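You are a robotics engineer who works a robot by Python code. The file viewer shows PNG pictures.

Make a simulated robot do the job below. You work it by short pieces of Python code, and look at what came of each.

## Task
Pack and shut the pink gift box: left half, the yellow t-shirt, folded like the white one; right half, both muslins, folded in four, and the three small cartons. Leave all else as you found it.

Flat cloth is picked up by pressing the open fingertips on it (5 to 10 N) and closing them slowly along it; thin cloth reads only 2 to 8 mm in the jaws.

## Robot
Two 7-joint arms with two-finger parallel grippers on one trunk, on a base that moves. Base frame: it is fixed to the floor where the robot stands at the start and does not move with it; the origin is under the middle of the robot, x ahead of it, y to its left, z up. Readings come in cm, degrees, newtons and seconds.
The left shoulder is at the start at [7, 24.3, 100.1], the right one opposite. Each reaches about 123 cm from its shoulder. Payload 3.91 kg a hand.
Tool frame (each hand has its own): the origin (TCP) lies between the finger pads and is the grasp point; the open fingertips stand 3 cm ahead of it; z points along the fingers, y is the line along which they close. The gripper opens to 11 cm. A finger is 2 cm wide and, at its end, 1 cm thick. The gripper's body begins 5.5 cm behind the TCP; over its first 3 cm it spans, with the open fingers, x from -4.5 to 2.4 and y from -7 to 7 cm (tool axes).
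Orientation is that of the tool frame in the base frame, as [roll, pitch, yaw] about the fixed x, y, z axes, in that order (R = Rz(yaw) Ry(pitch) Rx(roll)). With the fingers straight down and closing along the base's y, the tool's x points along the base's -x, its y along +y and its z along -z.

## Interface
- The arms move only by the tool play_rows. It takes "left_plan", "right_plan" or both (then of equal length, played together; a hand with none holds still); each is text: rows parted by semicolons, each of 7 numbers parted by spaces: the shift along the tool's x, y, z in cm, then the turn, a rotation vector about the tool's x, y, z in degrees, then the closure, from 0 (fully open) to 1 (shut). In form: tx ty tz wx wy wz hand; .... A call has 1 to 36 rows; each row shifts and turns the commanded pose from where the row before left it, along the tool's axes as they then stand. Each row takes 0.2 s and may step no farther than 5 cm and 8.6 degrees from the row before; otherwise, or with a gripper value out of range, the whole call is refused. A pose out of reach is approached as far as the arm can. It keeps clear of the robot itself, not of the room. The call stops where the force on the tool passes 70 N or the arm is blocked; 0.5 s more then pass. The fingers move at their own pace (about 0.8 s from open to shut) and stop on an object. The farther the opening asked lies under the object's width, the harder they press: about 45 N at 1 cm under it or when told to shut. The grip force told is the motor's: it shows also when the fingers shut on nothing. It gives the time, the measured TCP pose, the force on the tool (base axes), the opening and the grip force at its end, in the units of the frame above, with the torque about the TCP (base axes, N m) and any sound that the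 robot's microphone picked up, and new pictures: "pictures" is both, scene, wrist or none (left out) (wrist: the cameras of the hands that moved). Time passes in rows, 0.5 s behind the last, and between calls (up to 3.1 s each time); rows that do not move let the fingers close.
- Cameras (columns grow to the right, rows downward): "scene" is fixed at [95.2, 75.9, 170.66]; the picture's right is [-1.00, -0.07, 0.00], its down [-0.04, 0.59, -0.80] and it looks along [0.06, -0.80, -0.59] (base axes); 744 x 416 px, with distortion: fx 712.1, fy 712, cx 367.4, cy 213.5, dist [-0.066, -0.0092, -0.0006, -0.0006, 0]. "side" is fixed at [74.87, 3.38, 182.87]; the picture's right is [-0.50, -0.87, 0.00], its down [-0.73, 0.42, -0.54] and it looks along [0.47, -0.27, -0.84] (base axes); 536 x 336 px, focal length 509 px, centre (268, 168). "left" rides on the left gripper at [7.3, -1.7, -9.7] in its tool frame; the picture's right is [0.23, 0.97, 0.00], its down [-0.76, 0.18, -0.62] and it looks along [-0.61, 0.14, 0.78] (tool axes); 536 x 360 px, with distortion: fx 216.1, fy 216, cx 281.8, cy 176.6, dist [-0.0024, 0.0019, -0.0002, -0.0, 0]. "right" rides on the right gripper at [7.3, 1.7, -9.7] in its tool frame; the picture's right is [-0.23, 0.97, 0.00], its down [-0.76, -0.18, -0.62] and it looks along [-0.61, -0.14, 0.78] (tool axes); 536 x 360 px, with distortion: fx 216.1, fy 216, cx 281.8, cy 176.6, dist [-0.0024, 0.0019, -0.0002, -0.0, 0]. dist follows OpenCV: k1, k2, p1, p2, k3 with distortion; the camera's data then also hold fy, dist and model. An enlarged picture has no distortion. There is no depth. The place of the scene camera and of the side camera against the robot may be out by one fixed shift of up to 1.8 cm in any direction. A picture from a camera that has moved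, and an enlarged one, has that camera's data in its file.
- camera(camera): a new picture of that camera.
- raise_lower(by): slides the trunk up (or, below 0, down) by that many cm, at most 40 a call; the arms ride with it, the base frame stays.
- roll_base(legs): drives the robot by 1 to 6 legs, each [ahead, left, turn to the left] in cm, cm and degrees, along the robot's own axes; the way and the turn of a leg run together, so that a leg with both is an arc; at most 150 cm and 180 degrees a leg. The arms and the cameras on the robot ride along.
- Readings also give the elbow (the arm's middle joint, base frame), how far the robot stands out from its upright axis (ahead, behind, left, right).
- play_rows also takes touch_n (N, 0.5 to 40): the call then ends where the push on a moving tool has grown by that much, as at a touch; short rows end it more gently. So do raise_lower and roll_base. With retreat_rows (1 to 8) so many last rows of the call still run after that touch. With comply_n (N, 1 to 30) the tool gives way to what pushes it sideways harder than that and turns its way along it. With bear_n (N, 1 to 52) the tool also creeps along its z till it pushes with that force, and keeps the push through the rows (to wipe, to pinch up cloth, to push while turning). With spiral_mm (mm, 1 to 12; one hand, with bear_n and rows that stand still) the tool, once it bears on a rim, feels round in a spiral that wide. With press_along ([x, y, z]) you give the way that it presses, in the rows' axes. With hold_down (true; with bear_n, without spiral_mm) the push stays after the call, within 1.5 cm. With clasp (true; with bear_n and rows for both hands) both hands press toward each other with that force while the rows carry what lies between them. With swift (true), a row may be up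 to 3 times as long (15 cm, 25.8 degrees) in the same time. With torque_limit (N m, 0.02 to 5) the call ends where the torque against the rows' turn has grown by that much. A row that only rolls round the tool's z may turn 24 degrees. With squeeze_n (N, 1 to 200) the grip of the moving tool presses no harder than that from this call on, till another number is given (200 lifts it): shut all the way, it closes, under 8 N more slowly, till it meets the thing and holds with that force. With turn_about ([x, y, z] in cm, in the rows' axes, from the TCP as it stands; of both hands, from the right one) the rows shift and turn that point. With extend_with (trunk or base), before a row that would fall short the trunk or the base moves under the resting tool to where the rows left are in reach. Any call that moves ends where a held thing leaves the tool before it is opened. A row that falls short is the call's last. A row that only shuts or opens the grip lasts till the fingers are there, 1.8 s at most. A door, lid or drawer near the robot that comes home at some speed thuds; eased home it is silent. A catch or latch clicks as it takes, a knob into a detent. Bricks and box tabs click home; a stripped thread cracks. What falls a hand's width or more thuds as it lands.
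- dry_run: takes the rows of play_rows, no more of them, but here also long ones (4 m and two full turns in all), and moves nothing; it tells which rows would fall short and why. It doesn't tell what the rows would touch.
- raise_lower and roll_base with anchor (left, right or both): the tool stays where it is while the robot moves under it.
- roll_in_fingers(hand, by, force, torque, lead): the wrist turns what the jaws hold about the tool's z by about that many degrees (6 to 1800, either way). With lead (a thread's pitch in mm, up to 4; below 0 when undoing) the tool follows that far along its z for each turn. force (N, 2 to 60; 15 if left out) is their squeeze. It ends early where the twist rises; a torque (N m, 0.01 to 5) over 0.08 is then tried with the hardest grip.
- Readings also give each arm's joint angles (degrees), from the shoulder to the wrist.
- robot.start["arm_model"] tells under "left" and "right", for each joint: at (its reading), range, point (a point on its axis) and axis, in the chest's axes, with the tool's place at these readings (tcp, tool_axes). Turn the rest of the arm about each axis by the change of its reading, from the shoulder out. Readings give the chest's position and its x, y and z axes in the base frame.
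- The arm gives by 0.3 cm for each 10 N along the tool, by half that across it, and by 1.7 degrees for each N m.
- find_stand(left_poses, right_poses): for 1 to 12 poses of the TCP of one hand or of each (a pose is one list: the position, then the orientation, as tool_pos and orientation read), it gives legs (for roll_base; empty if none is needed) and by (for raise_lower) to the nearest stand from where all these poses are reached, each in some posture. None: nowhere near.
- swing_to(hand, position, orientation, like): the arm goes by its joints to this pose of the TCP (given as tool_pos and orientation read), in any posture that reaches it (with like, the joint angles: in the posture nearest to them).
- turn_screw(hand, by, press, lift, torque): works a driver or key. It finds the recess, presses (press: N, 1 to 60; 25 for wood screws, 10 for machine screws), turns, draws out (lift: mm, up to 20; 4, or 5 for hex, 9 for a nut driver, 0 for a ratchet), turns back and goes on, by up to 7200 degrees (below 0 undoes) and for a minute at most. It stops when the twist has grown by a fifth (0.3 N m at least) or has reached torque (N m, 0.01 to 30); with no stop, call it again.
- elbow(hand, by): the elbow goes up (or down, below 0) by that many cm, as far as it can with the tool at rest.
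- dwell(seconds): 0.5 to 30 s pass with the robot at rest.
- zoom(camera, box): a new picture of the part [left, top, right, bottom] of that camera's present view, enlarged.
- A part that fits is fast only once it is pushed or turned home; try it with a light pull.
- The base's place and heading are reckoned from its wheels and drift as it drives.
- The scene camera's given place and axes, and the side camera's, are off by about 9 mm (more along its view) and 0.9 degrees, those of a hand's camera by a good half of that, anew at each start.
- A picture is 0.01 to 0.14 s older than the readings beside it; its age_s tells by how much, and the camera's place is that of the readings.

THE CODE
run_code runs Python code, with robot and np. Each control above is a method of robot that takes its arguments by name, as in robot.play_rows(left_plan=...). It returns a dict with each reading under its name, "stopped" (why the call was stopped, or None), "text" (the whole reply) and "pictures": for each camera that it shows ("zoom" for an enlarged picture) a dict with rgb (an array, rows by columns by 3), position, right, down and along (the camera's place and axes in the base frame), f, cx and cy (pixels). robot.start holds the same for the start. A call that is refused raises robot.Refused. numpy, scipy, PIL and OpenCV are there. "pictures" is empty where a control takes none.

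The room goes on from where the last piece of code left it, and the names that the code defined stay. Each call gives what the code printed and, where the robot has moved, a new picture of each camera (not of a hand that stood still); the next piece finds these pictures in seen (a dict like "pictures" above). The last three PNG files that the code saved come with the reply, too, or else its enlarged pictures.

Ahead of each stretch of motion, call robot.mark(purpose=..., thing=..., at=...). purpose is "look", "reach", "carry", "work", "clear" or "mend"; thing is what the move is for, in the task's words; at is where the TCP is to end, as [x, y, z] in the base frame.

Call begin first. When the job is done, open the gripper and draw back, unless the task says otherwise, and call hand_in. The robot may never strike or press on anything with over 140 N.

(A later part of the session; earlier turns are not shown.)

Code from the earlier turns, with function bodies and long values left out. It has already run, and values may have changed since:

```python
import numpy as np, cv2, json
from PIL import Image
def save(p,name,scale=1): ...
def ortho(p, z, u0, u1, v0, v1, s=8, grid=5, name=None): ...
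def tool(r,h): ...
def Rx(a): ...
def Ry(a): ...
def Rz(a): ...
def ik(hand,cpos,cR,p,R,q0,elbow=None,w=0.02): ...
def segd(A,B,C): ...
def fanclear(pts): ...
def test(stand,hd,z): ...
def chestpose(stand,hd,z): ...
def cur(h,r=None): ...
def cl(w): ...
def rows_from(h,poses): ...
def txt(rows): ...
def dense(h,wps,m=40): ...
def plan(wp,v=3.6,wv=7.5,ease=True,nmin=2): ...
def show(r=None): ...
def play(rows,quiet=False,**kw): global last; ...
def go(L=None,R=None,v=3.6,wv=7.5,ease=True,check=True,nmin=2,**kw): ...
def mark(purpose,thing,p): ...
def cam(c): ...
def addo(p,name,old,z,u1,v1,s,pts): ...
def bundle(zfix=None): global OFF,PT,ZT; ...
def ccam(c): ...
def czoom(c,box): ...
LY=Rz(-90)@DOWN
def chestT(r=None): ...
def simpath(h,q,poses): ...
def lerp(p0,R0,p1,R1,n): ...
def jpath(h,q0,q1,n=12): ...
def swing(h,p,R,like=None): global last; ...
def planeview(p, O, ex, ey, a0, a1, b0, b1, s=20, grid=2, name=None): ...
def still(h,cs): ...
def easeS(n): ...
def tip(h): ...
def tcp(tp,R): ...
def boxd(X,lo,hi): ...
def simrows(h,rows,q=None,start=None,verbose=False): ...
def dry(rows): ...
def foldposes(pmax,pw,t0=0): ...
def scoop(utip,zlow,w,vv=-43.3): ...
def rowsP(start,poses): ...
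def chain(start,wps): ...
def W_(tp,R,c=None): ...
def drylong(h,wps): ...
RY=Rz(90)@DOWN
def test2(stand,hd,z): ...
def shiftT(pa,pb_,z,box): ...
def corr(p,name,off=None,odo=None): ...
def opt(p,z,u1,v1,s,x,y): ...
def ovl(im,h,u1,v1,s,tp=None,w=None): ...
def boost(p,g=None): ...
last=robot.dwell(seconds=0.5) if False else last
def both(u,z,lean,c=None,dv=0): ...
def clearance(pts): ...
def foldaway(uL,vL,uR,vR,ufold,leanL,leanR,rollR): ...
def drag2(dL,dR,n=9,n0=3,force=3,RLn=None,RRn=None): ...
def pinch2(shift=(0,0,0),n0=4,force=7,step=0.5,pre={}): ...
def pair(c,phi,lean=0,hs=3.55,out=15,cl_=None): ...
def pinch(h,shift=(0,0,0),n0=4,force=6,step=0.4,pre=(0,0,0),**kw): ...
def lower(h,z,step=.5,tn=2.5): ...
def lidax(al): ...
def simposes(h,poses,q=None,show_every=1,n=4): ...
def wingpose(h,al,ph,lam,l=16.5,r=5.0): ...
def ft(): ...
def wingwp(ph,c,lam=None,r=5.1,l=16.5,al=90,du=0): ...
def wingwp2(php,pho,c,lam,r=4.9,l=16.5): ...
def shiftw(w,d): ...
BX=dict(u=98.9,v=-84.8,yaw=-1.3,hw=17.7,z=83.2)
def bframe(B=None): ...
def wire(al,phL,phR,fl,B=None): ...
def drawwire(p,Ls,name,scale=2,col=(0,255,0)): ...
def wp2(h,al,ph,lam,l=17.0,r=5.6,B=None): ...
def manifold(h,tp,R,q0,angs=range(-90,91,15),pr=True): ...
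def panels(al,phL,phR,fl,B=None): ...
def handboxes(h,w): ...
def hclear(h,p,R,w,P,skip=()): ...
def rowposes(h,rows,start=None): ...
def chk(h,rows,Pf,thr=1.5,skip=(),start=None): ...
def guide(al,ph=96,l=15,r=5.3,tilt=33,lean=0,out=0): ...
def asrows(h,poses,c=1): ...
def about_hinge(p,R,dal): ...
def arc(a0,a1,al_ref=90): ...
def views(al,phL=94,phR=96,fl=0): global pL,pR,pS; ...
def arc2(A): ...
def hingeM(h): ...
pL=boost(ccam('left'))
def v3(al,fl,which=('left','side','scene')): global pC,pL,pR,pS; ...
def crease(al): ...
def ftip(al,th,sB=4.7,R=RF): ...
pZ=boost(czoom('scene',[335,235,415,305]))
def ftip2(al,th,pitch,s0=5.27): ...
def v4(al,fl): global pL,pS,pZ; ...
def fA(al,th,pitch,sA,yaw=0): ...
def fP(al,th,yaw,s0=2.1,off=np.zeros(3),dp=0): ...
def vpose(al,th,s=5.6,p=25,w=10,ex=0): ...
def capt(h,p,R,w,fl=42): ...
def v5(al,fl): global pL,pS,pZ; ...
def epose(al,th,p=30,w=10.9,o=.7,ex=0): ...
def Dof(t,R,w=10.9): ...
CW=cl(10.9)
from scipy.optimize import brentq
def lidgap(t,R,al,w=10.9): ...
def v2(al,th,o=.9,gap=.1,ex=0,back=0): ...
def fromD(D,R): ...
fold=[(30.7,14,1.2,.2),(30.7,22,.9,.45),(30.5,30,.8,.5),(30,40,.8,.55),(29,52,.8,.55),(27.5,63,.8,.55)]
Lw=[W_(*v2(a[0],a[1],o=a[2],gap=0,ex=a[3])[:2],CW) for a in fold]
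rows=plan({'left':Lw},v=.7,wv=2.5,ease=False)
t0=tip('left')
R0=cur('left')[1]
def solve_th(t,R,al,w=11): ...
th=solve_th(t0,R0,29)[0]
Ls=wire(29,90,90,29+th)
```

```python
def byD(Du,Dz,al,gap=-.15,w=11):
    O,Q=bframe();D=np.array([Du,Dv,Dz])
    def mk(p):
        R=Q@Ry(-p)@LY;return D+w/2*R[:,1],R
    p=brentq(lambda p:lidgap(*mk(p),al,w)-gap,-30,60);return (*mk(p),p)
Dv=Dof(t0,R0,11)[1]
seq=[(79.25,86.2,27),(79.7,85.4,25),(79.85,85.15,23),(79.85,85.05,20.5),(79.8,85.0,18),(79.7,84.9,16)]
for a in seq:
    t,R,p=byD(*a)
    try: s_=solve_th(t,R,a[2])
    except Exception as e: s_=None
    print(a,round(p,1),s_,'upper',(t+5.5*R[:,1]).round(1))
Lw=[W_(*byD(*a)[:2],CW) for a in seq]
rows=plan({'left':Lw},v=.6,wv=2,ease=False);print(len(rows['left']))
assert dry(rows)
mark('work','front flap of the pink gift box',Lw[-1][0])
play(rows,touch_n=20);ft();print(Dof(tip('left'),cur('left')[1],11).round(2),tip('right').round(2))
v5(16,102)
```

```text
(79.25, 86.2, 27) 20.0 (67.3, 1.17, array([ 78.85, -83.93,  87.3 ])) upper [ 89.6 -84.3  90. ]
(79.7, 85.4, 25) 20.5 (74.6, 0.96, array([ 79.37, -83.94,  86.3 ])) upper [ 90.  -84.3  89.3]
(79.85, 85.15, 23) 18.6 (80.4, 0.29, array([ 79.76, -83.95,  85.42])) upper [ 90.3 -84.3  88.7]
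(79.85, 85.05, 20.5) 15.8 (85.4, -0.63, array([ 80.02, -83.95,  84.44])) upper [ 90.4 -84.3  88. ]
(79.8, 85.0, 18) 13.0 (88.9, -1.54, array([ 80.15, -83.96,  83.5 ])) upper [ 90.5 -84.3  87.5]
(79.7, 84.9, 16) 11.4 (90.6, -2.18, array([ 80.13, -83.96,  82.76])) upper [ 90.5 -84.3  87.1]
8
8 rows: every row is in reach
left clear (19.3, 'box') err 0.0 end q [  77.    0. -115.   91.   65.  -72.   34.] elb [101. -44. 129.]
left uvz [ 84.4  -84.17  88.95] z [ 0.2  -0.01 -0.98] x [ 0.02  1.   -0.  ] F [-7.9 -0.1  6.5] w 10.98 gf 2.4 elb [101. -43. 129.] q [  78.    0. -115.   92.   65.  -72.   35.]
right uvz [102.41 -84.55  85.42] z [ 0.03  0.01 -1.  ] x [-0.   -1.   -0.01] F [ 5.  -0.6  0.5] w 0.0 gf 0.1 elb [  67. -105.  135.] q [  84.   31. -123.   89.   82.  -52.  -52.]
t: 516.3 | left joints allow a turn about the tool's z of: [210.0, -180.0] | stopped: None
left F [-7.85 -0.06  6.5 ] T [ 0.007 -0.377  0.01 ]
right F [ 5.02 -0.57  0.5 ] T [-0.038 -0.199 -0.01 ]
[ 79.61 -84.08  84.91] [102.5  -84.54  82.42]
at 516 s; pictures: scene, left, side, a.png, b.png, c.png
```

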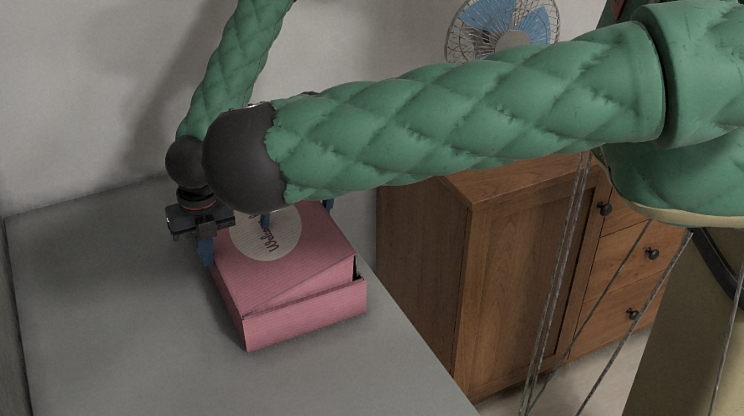

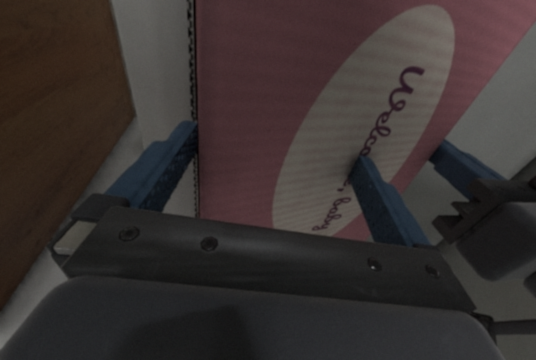

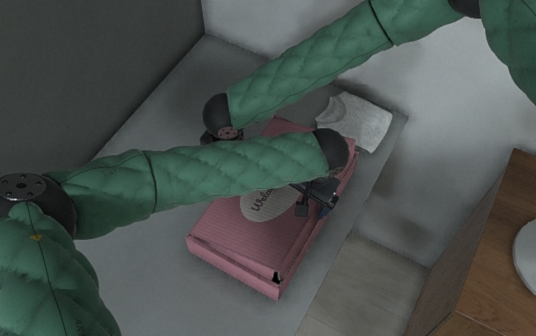

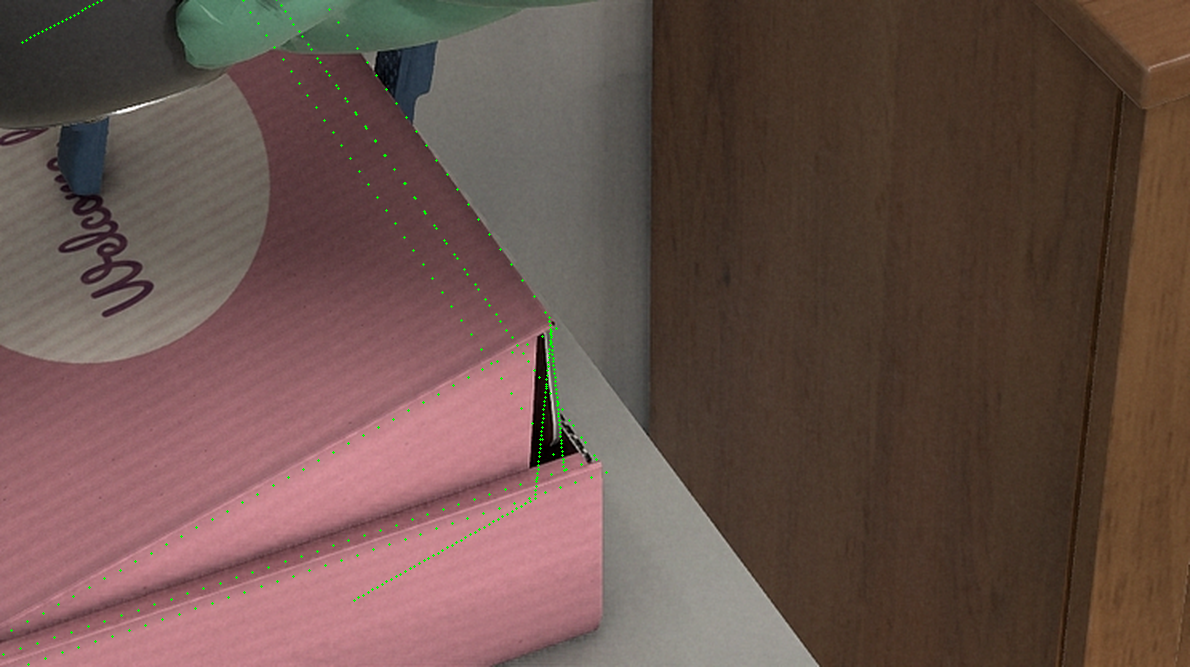

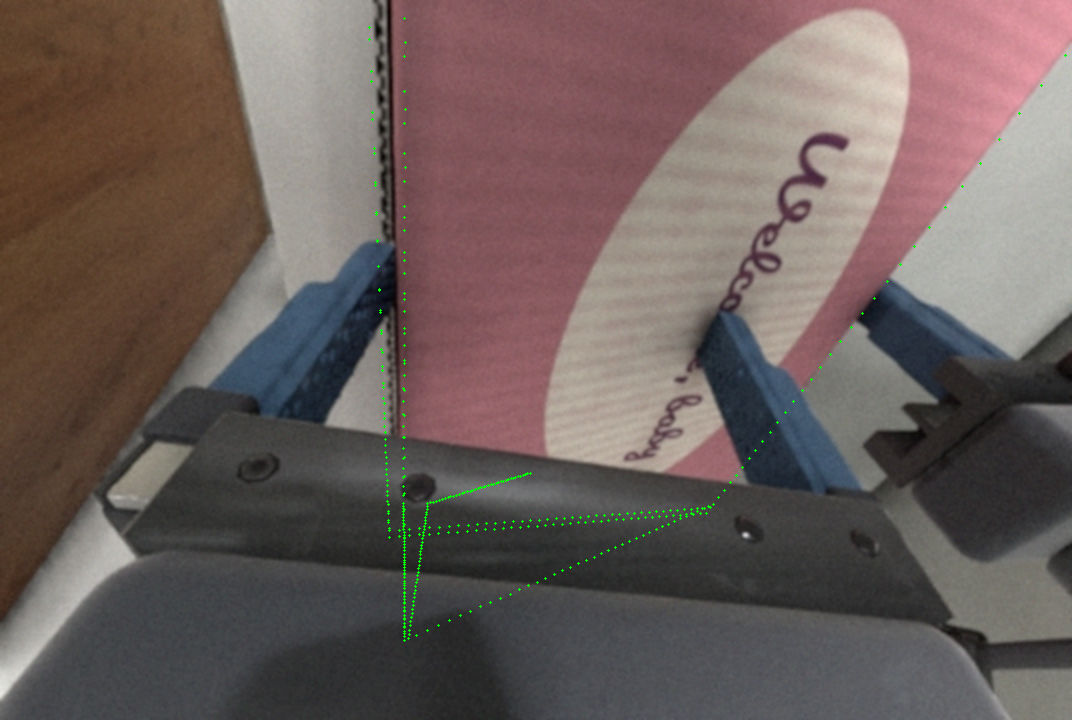

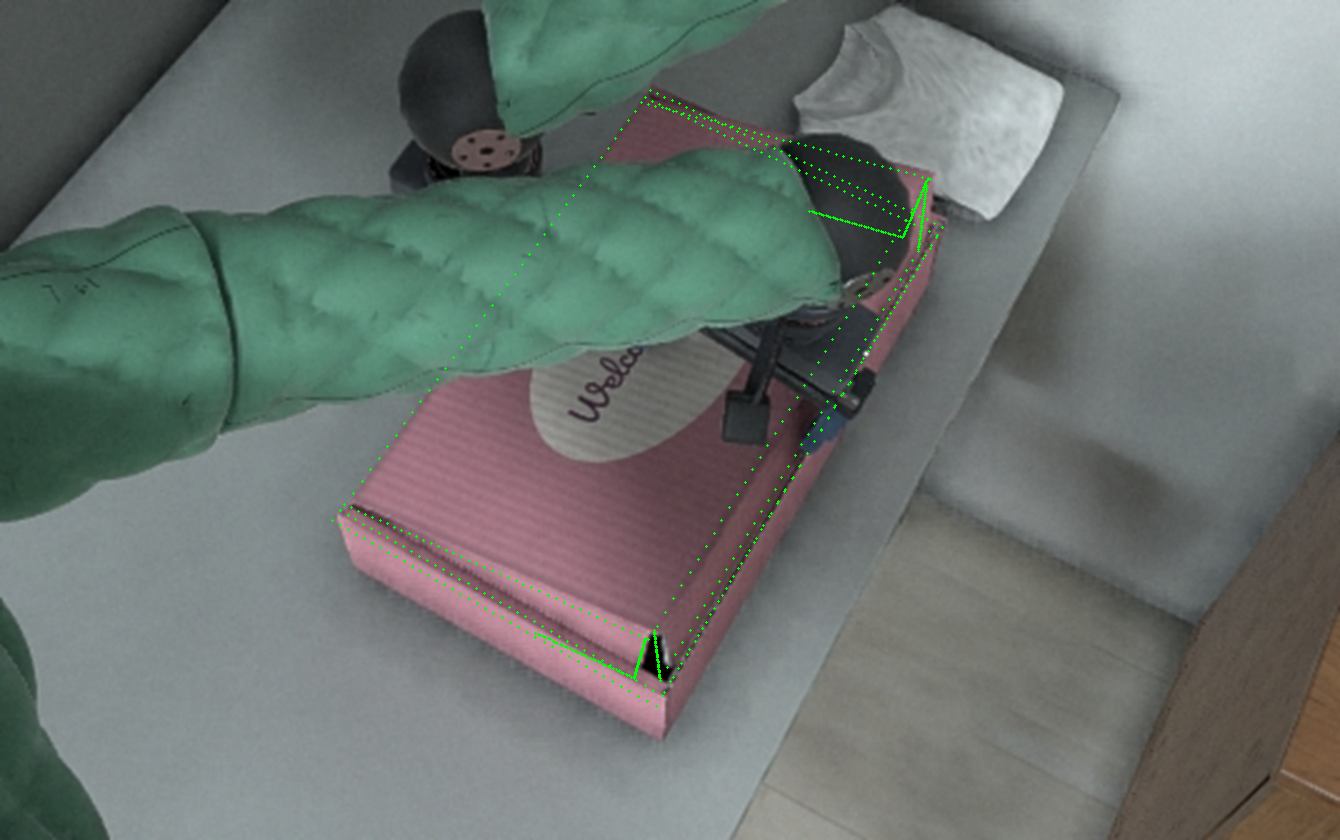

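```python
t0=tip('left');R0=cur('left')[1];U0=t0+5.5*R0[:,1];print(U0.round(2))
def byU(u,z): return W_(np.array([u,U0[1],z])-5.5*R0[:,1],R0,CW)
Lw=[byU(88.3,86.95),byU(86.5,86.1),byU(86,84.9)]
rows=plan({'left':Lw},v=.8);print(len(rows['left']))
assert dry(rows)
mark('work','lid of the pink gift box',byU(86,84.1)[0])
play(rows,quiet=True);ft();print(last['stopped'],(tip('left')+5.5*cur('left')[1][:,1]).round(2))
p,R=cur('left')
play({'left':rows_from('left',[(p+[0,0,-.2*k],R,CW) for k in range(1,9)])},touch_n=11);ft();print((tip('left')+5.5*cur('left')[1][:,1]).round(2))
print([l for l in last['text'].split('\n') if 'sound' in l.lower() or 'click' in l.lower()])
v5(0,90)
```

```text
[ 90.39 -84.32  87.11]
9
9 rows: every row is in reach
left clear (17.1, 'box') err 0.0 end q [  75.   -2. -116.   92.   63.  -72.   38.] elb [100. -45. 127.]
left F [-2.62 -0.29  0.3 ] T [ 0.012 -0.019  0.   ]
right F [ 1.56 -0.12 -0.3 ] T [-0.034 -0.096 -0.01 ]
stopped in row 2 (left hand): the held thing left the tool; the commanded pose is now the measured one [ 90.31 -84.32  87.09]
left uvz [ 84.26 -84.19  88.09] z [ 0.2  -0.   -0.98] x [ 0.02  1.   -0.  ] F [-2.5 -0.5  0.3] w 10.95 gf 1.2 elb [101. -43. 129.] q [  77.    0. -115.   92.   64.  -72.   36.]
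right uvz [102.59 -84.58  85.44] z [ 0.03  0.01 -1.  ] x [-0.   -1.   -0.01] F [ 1.6 -0.1 -0.9] w 0.0 gf 0.0 elb [  67. -105.  135.] q [  84.   31. -123.   89.   82.  -52.  -52.]
t: 519.3 | left joints allow a turn about the tool's z of: [210.0, -180.0] | stopped in row 7 (left hand): the force on the tool changed by as much as was asked; the commanded pose now lies on the row's line, as far along as the tool got | stopped: stopped in row 7 (left hand): the force on the tool changed by as much as was asked; the commanded pose now lies on the row's line, as far along as the tool got
left F [-2.5  -0.48  0.3 ] T [0.014 0.062 0.01 ]
right F [ 1.56 -0.12 -0.9 ] T [-0.045 -0.113 -0.01 ]
[ 90.25 -84.32  86.26]
[]
at 519 s; pictures: scene, left, side, a.png, b.png, c.png
```

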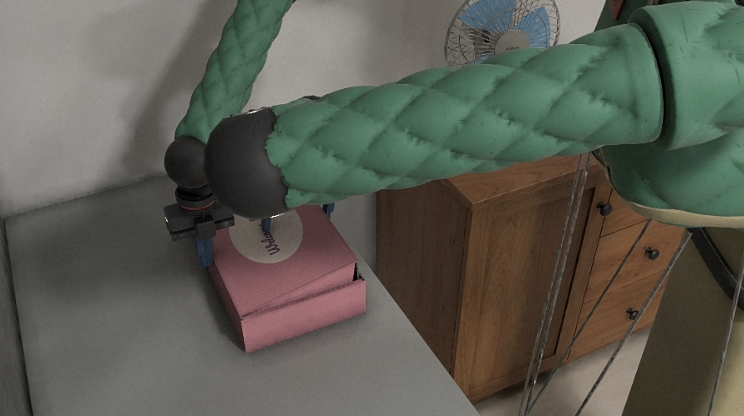

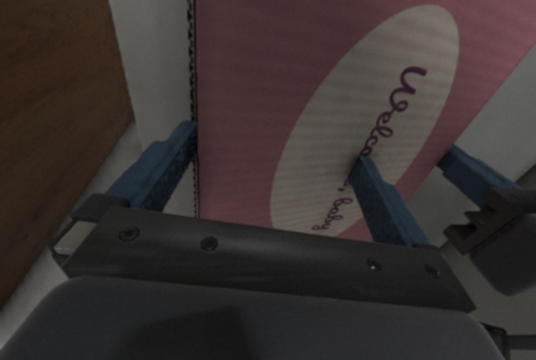

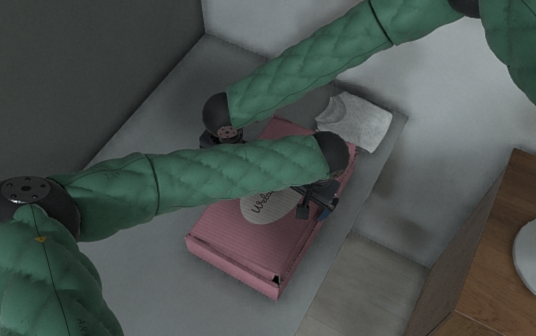

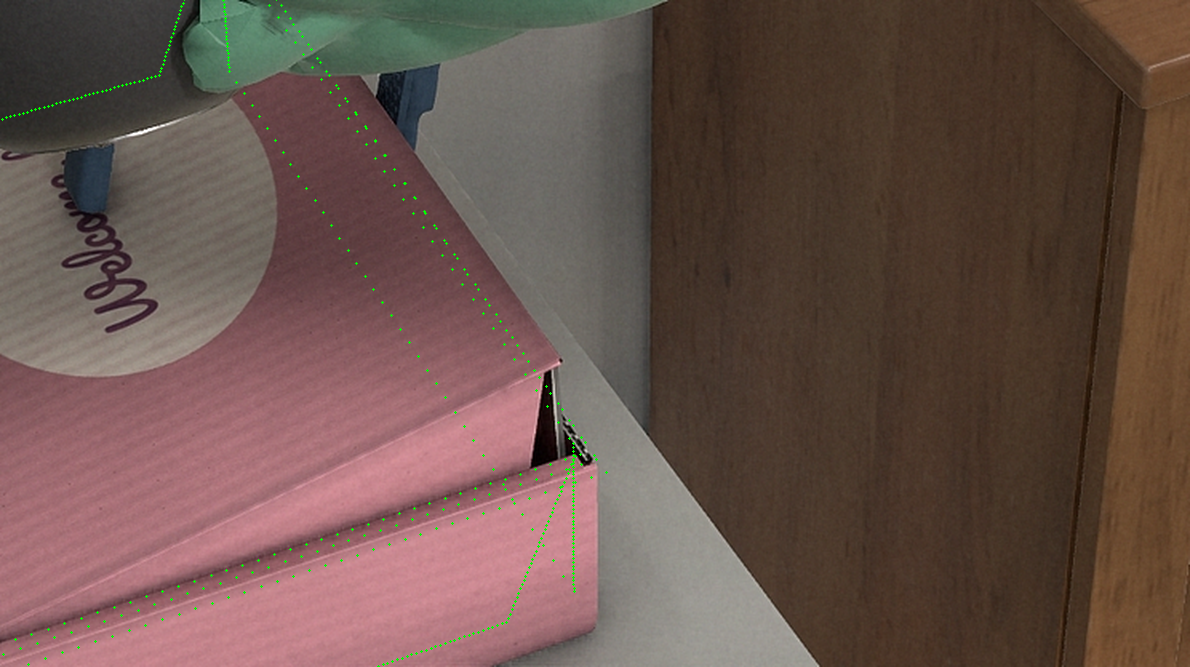

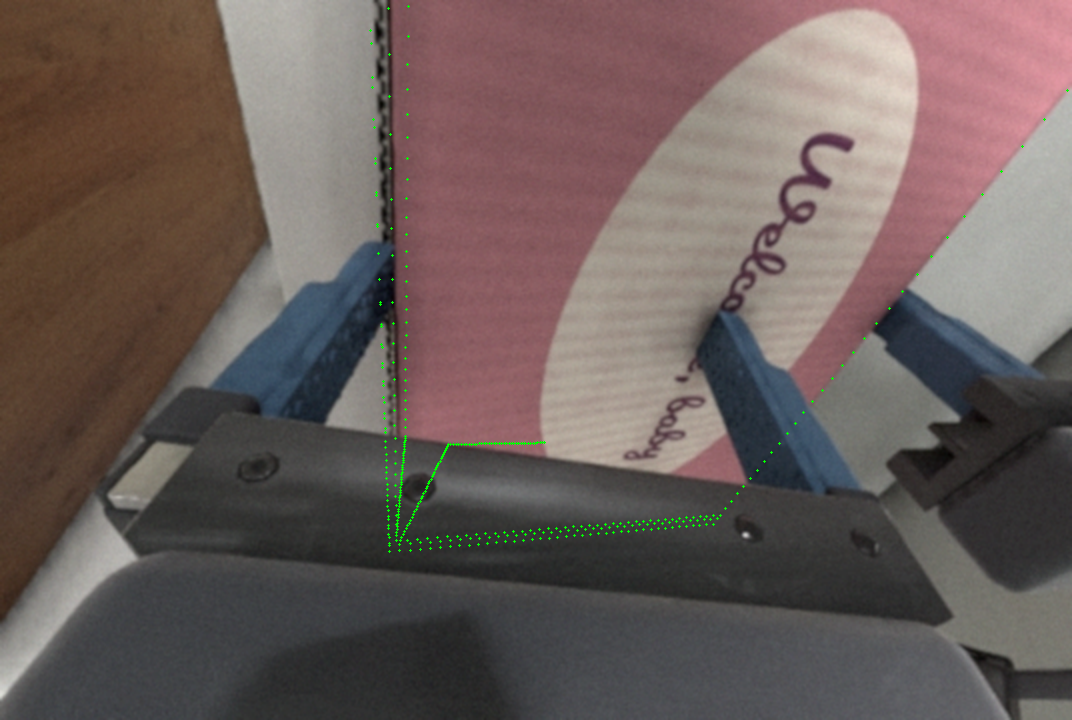

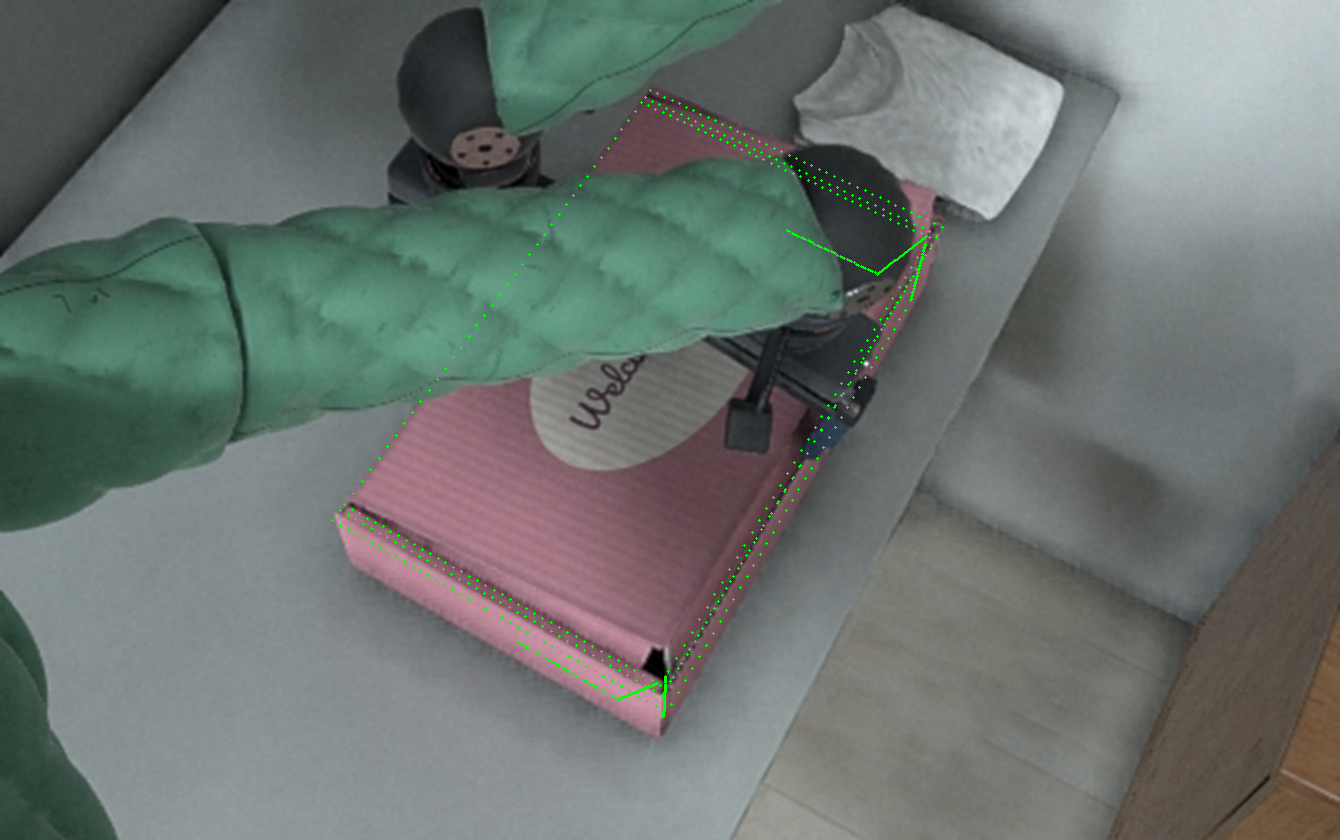

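```python
t0=tip('left');R0=cur('left')[1];U0=t0+5.5*R0[:,1];CW=0
Lw=[byU(88.3,86.5),byU(86.5,85.9),byU(86,84.9)]
rows=plan({'left':Lw},v=.8);print(len(rows['left']))
assert dry(rows)
mark('work','lid of the pink gift box',byU(86,84.1)[0])
play(rows,quiet=True);ft();Un=tip('left')+5.5*cur('left')[1][:,1];print(last['stopped'],Un.round(2))
if not last['stopped']:
    p,R=cur('left')
    play({'left':rows_from('left',[(p+[0,0,-.2*k],R,CW) for k in range(1,9)])},touch_n=11);ft();print((tip('left')+5.5*cur('left')[1][:,1]).round(2))
print([l for l in last['text'].split('\n') if 'sound' in l.lower() or 'click' in l.lower()])
v5(0,90)
```

```text
9
9 rows: every row is in reach
left clear (17.0, 'box') err 0.0 end q [  75.   -2. -116.   92.   63.  -73.   38.] elb [100. -46. 127.]
left F [ 1.56 -0.12  1.7 ] T [ 0.019 -0.046  0.   ]
right F [-0.51  0.31  0.3 ] T [-0.055 -0.072  0.   ]
None [ 86.04 -84.27  84.95]
left uvz [ 80.01 -84.15  85.55] z [ 0.21 -0.   -0.98] x [0.02 1.   0.  ] F [-0.5  2.5 11.4] w 10.92 gf 1.0 elb [ 99. -45. 126.] q [  75.   -2. -117.   92.   61.  -73.   40.]
right uvz [102.52 -84.52  85.52] z [ 0.03  0.01 -1.  ] x [-0.   -1.   -0.01] F [-0.3  0.4  0.3] w 0.0 gf 0.0 elb [  67. -105.  135.] q [  84.   31. -123.   89.   82.  -52.  -52.]
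t: 523.2 | left joints allow a turn about the tool's z of: [220.0, -180.0] | stopped: None
left F [-0.48  2.5  11.4 ] T [ 0.06  -0.619  0.08 ]
right F [-0.33  0.43  0.3 ] T [-0.075 -0.048  0.   ]
[ 86.02 -84.26  83.79]
[]
at 523 s; pictures: scene, left, side, a.png, b.png, c.png
```

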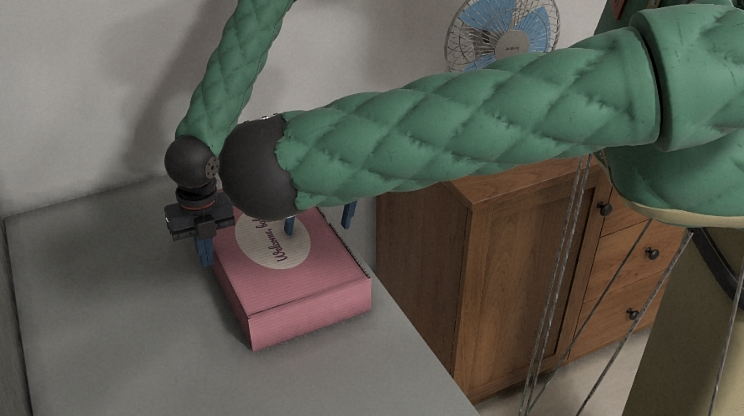

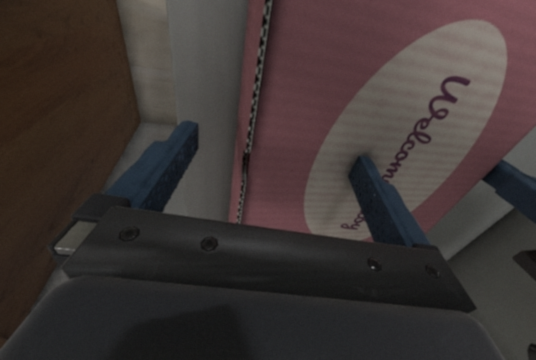

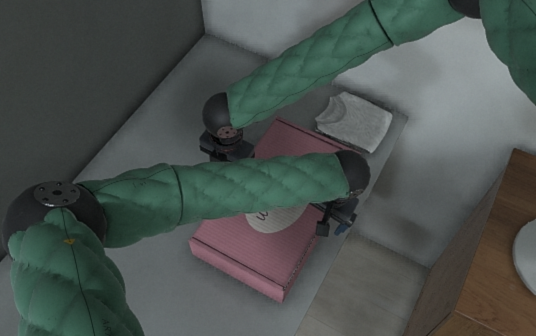

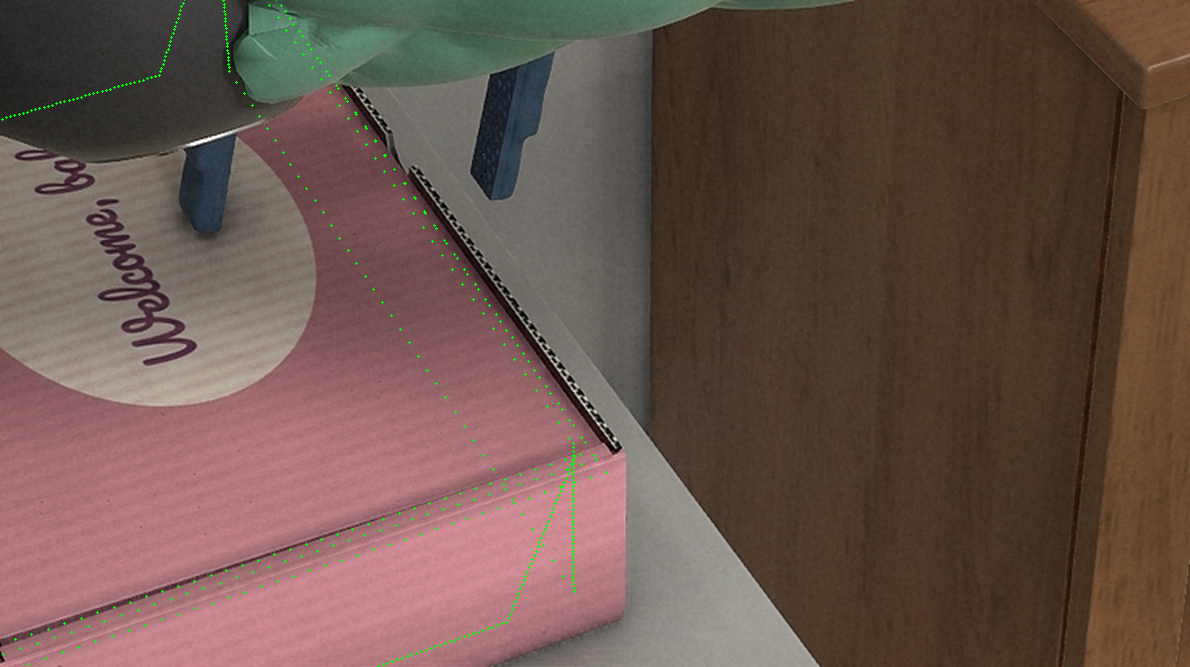

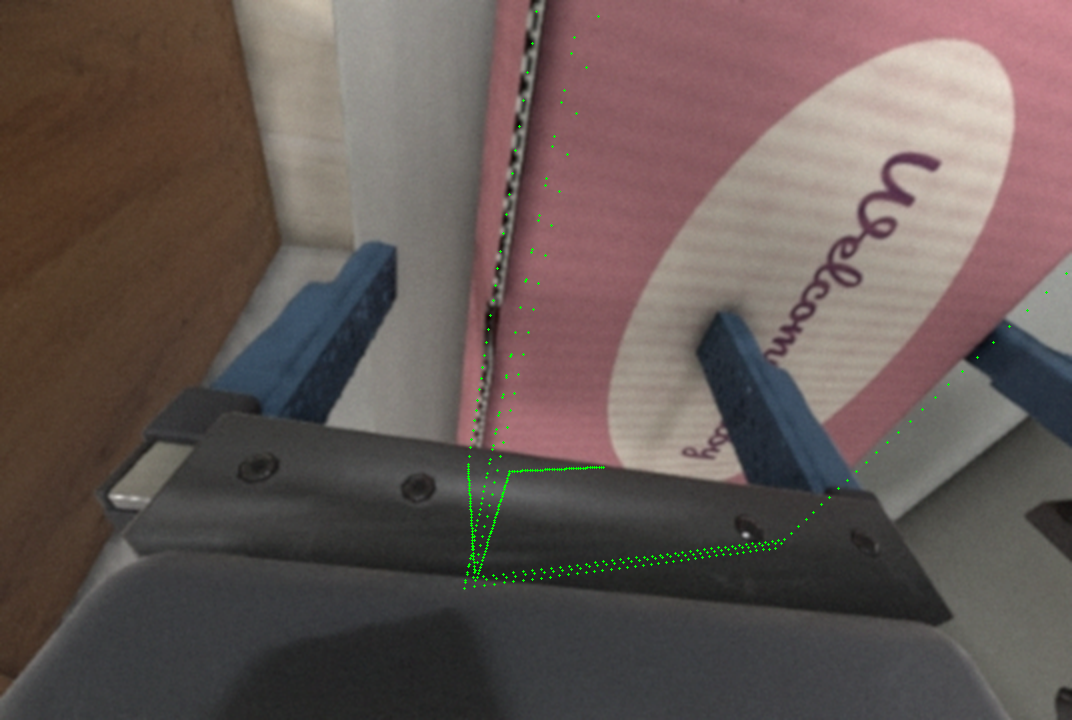

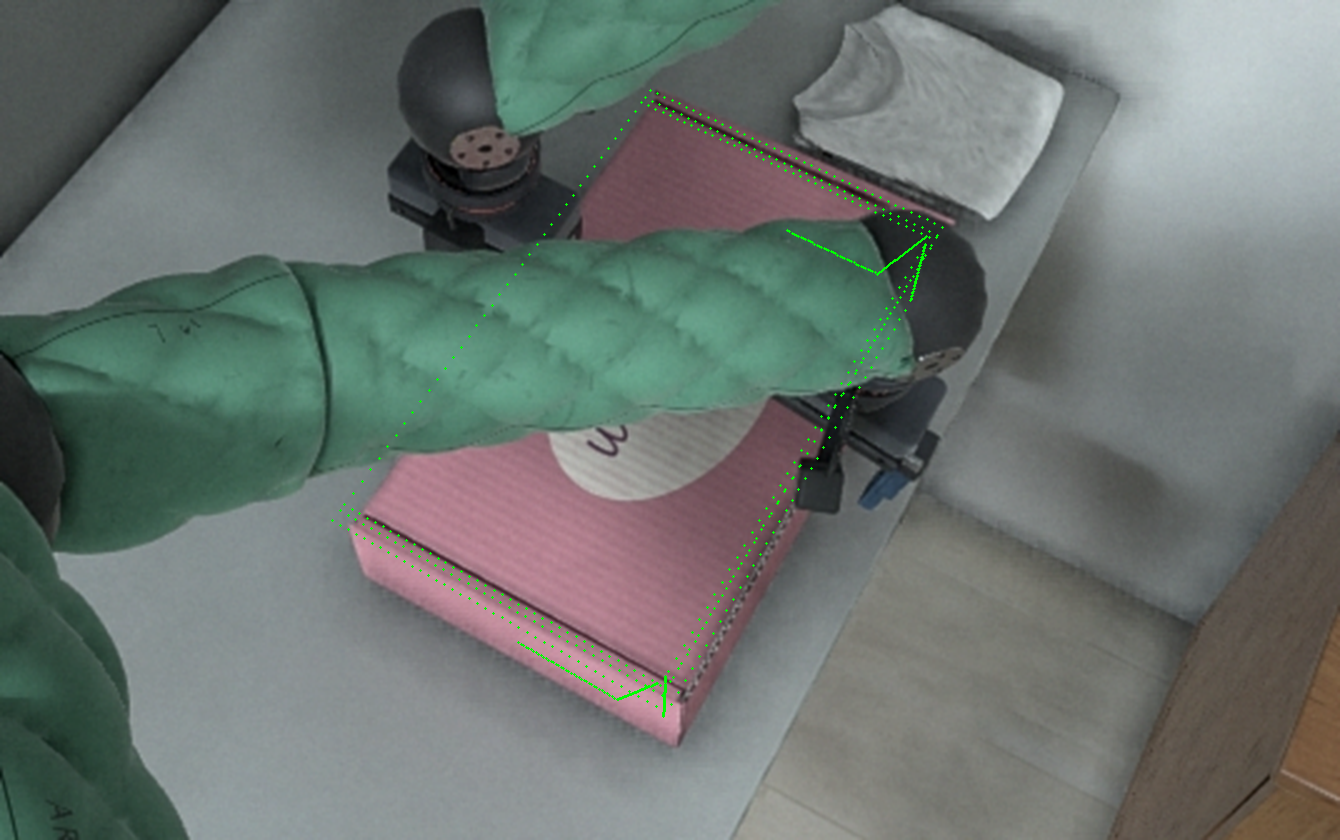

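```python
tl,Rl=tip('left'),cur('left')[1];tr,Rr=tip('right'),cur('right')[1]
Lw=[W_(tl+[-.3,0,4],Rl,0),W_(tl+[0,7,12],Rl,0),W_((84,-56,102),Rl,0)]
Rw=[W_(tr+[.6,0,4.5],Rr,1),W_(tr+[.5,-3,12],RY,0),W_((100,-97,103),RY,0)]
rows=plan({'left':Lw,'right':Rw},v=3.2);print(len(rows['left']))
rp=rowposes('right',rows['right']);rows['right'][:,6]=[1 if (p+3*R[:,2])[2]<89 else 0 for p,R,w in rp]
assert dry(rows)
mark('clear','pink gift box',Lw[-1][0])
play(rows);ft()
save(boost(czoom('side',[170,100,390,330])),'a.png',2.5)
save(boost(czoom('scene',[195,150,425,360])),'b.png',1.8)
```

```text
14
14 rows: every row is in reach
left clear (16.8, 'box') err 0.0 end q [  90.   27. -116.  133.   62.  -80.   45.] elb [109. -20. 141.]
right clear (8.0, 'wall') err 0.0 end q [  97.   44. -119.   95.   93.  -65.  -66.] elb [  57. -112.  146.]
left uvz [ 83.75 -55.94 104.37] z [ 0.2  -0.01 -0.98] x [ 0.02  1.   -0.  ] F [ 0.2 -0.4  0.3] w 10.92 gf 0.1 elb [109. -19. 141.] q [  90.   28. -116.  134.   62.  -79.   45.]
right uvz [100.02 -96.95 106.02] z [ 0. -0. -1.] x [-0. -1.  0.] F [-0.3  0.3  0.3] w 11.01 gf 0.1 elb [  56. -112.  146.] q [  98.   45. -120.   97.   92.  -65.  -65.]
t: 527.1 | left joints allow a turn about the tool's z of: [230.0, -150.0] | right joints allow a turn about the tool's z of: [240.0, -100.0] | stopped: None
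left F [ 0.24 -0.38  0.3 ] T [0.055 0.014 0.   ]
right F [-0.29  0.29  0.3 ] T [-0.062 -0.045  0.   ]
at 527 s; pictures: scene, right, left, side, a.png, b.png
```

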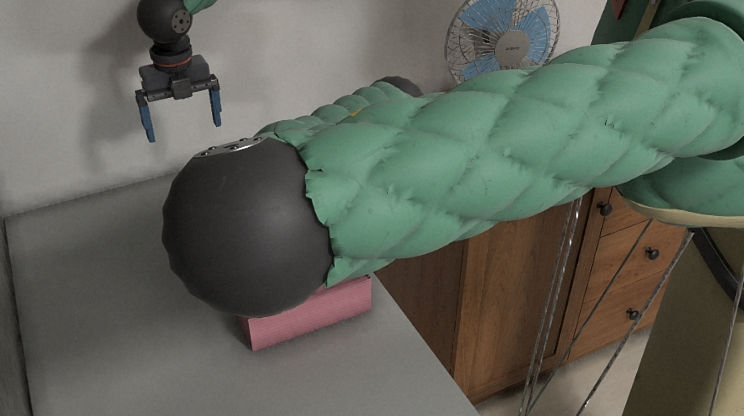

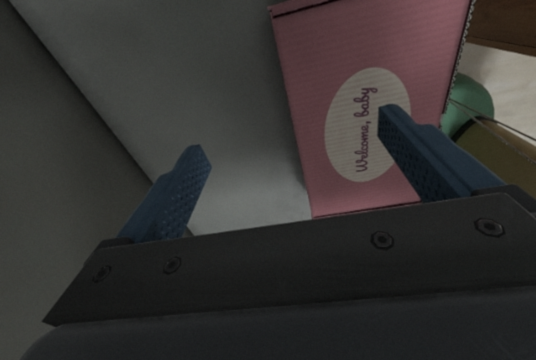

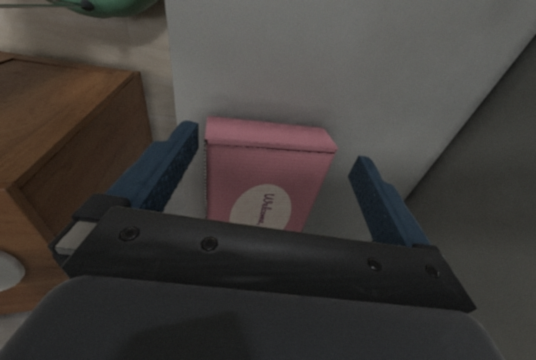

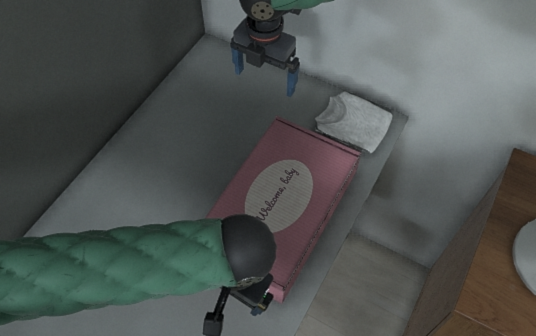

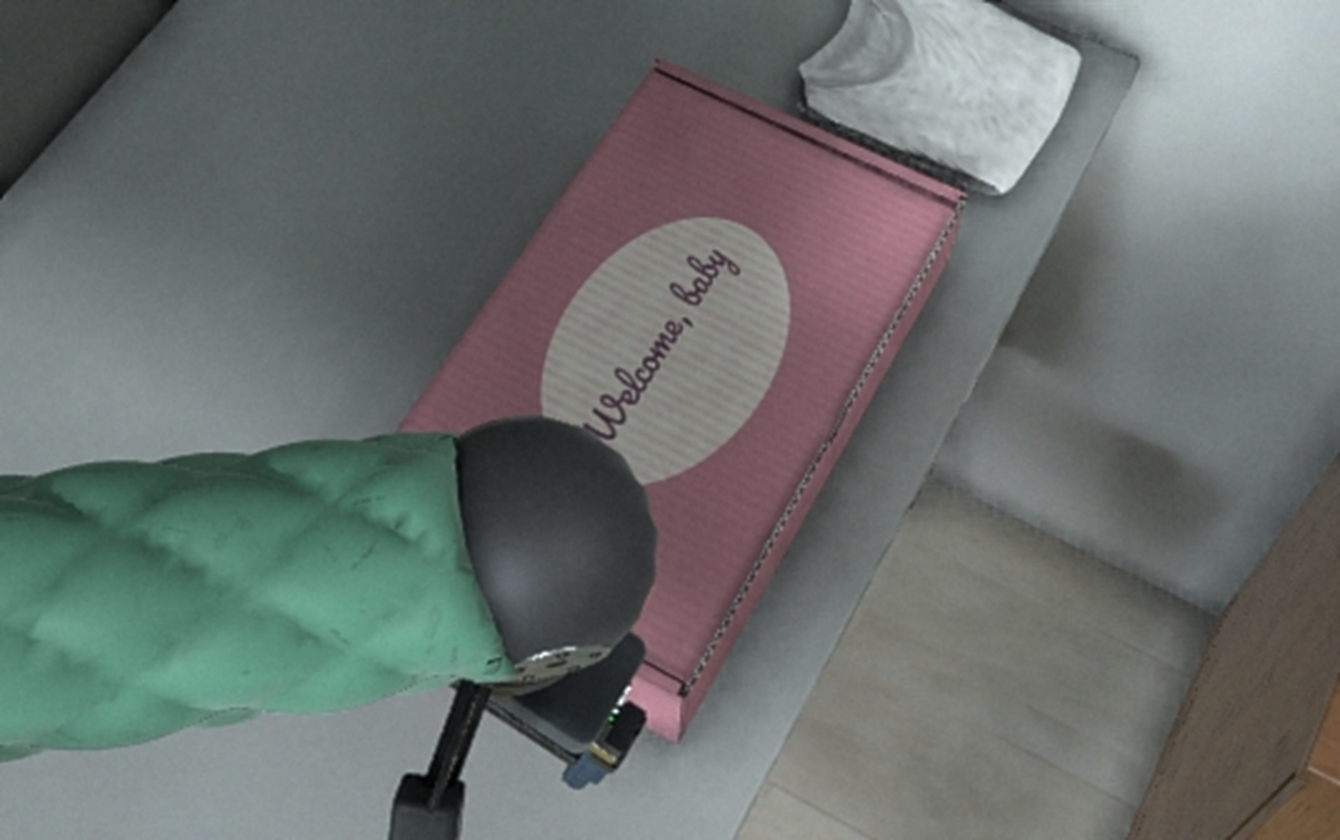

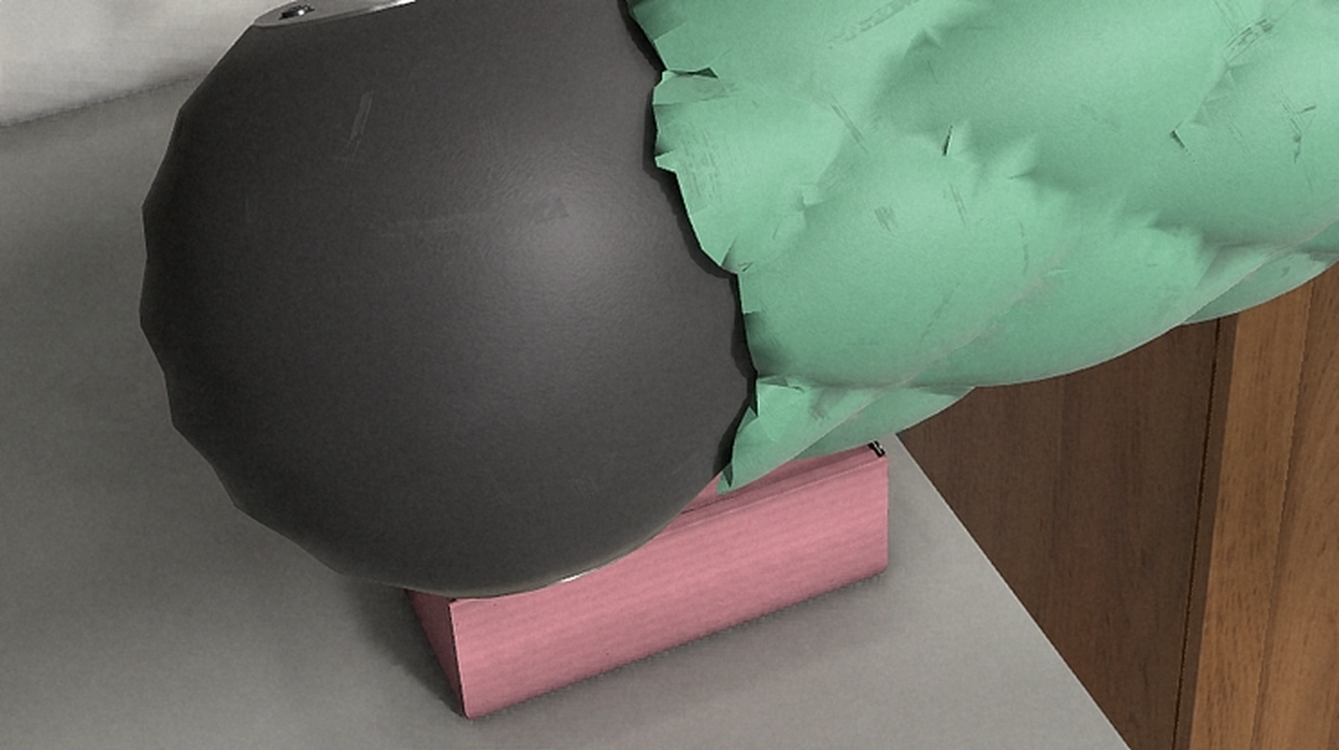

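```python
last=robot.dwell(seconds=5)
pS=boost(czoom('side',[170,60,420,330]))
a=ortho(pS,83.85,72,104,-126,-62,18,grid=2,name='a.png')
save(boost(czoom('left',[180,95,360,240])),'b.png',2)
s0=robot.start['pictures']['side']['rgb'];s1=cam('side')['rgb']
Image.fromarray(np.vstack([s0,s1])).resize((804,1008),Image.LANCZOS).save('c.png')
```

```text
at 532 s; pictures: scene, side, a.png, b.png, c.png
```

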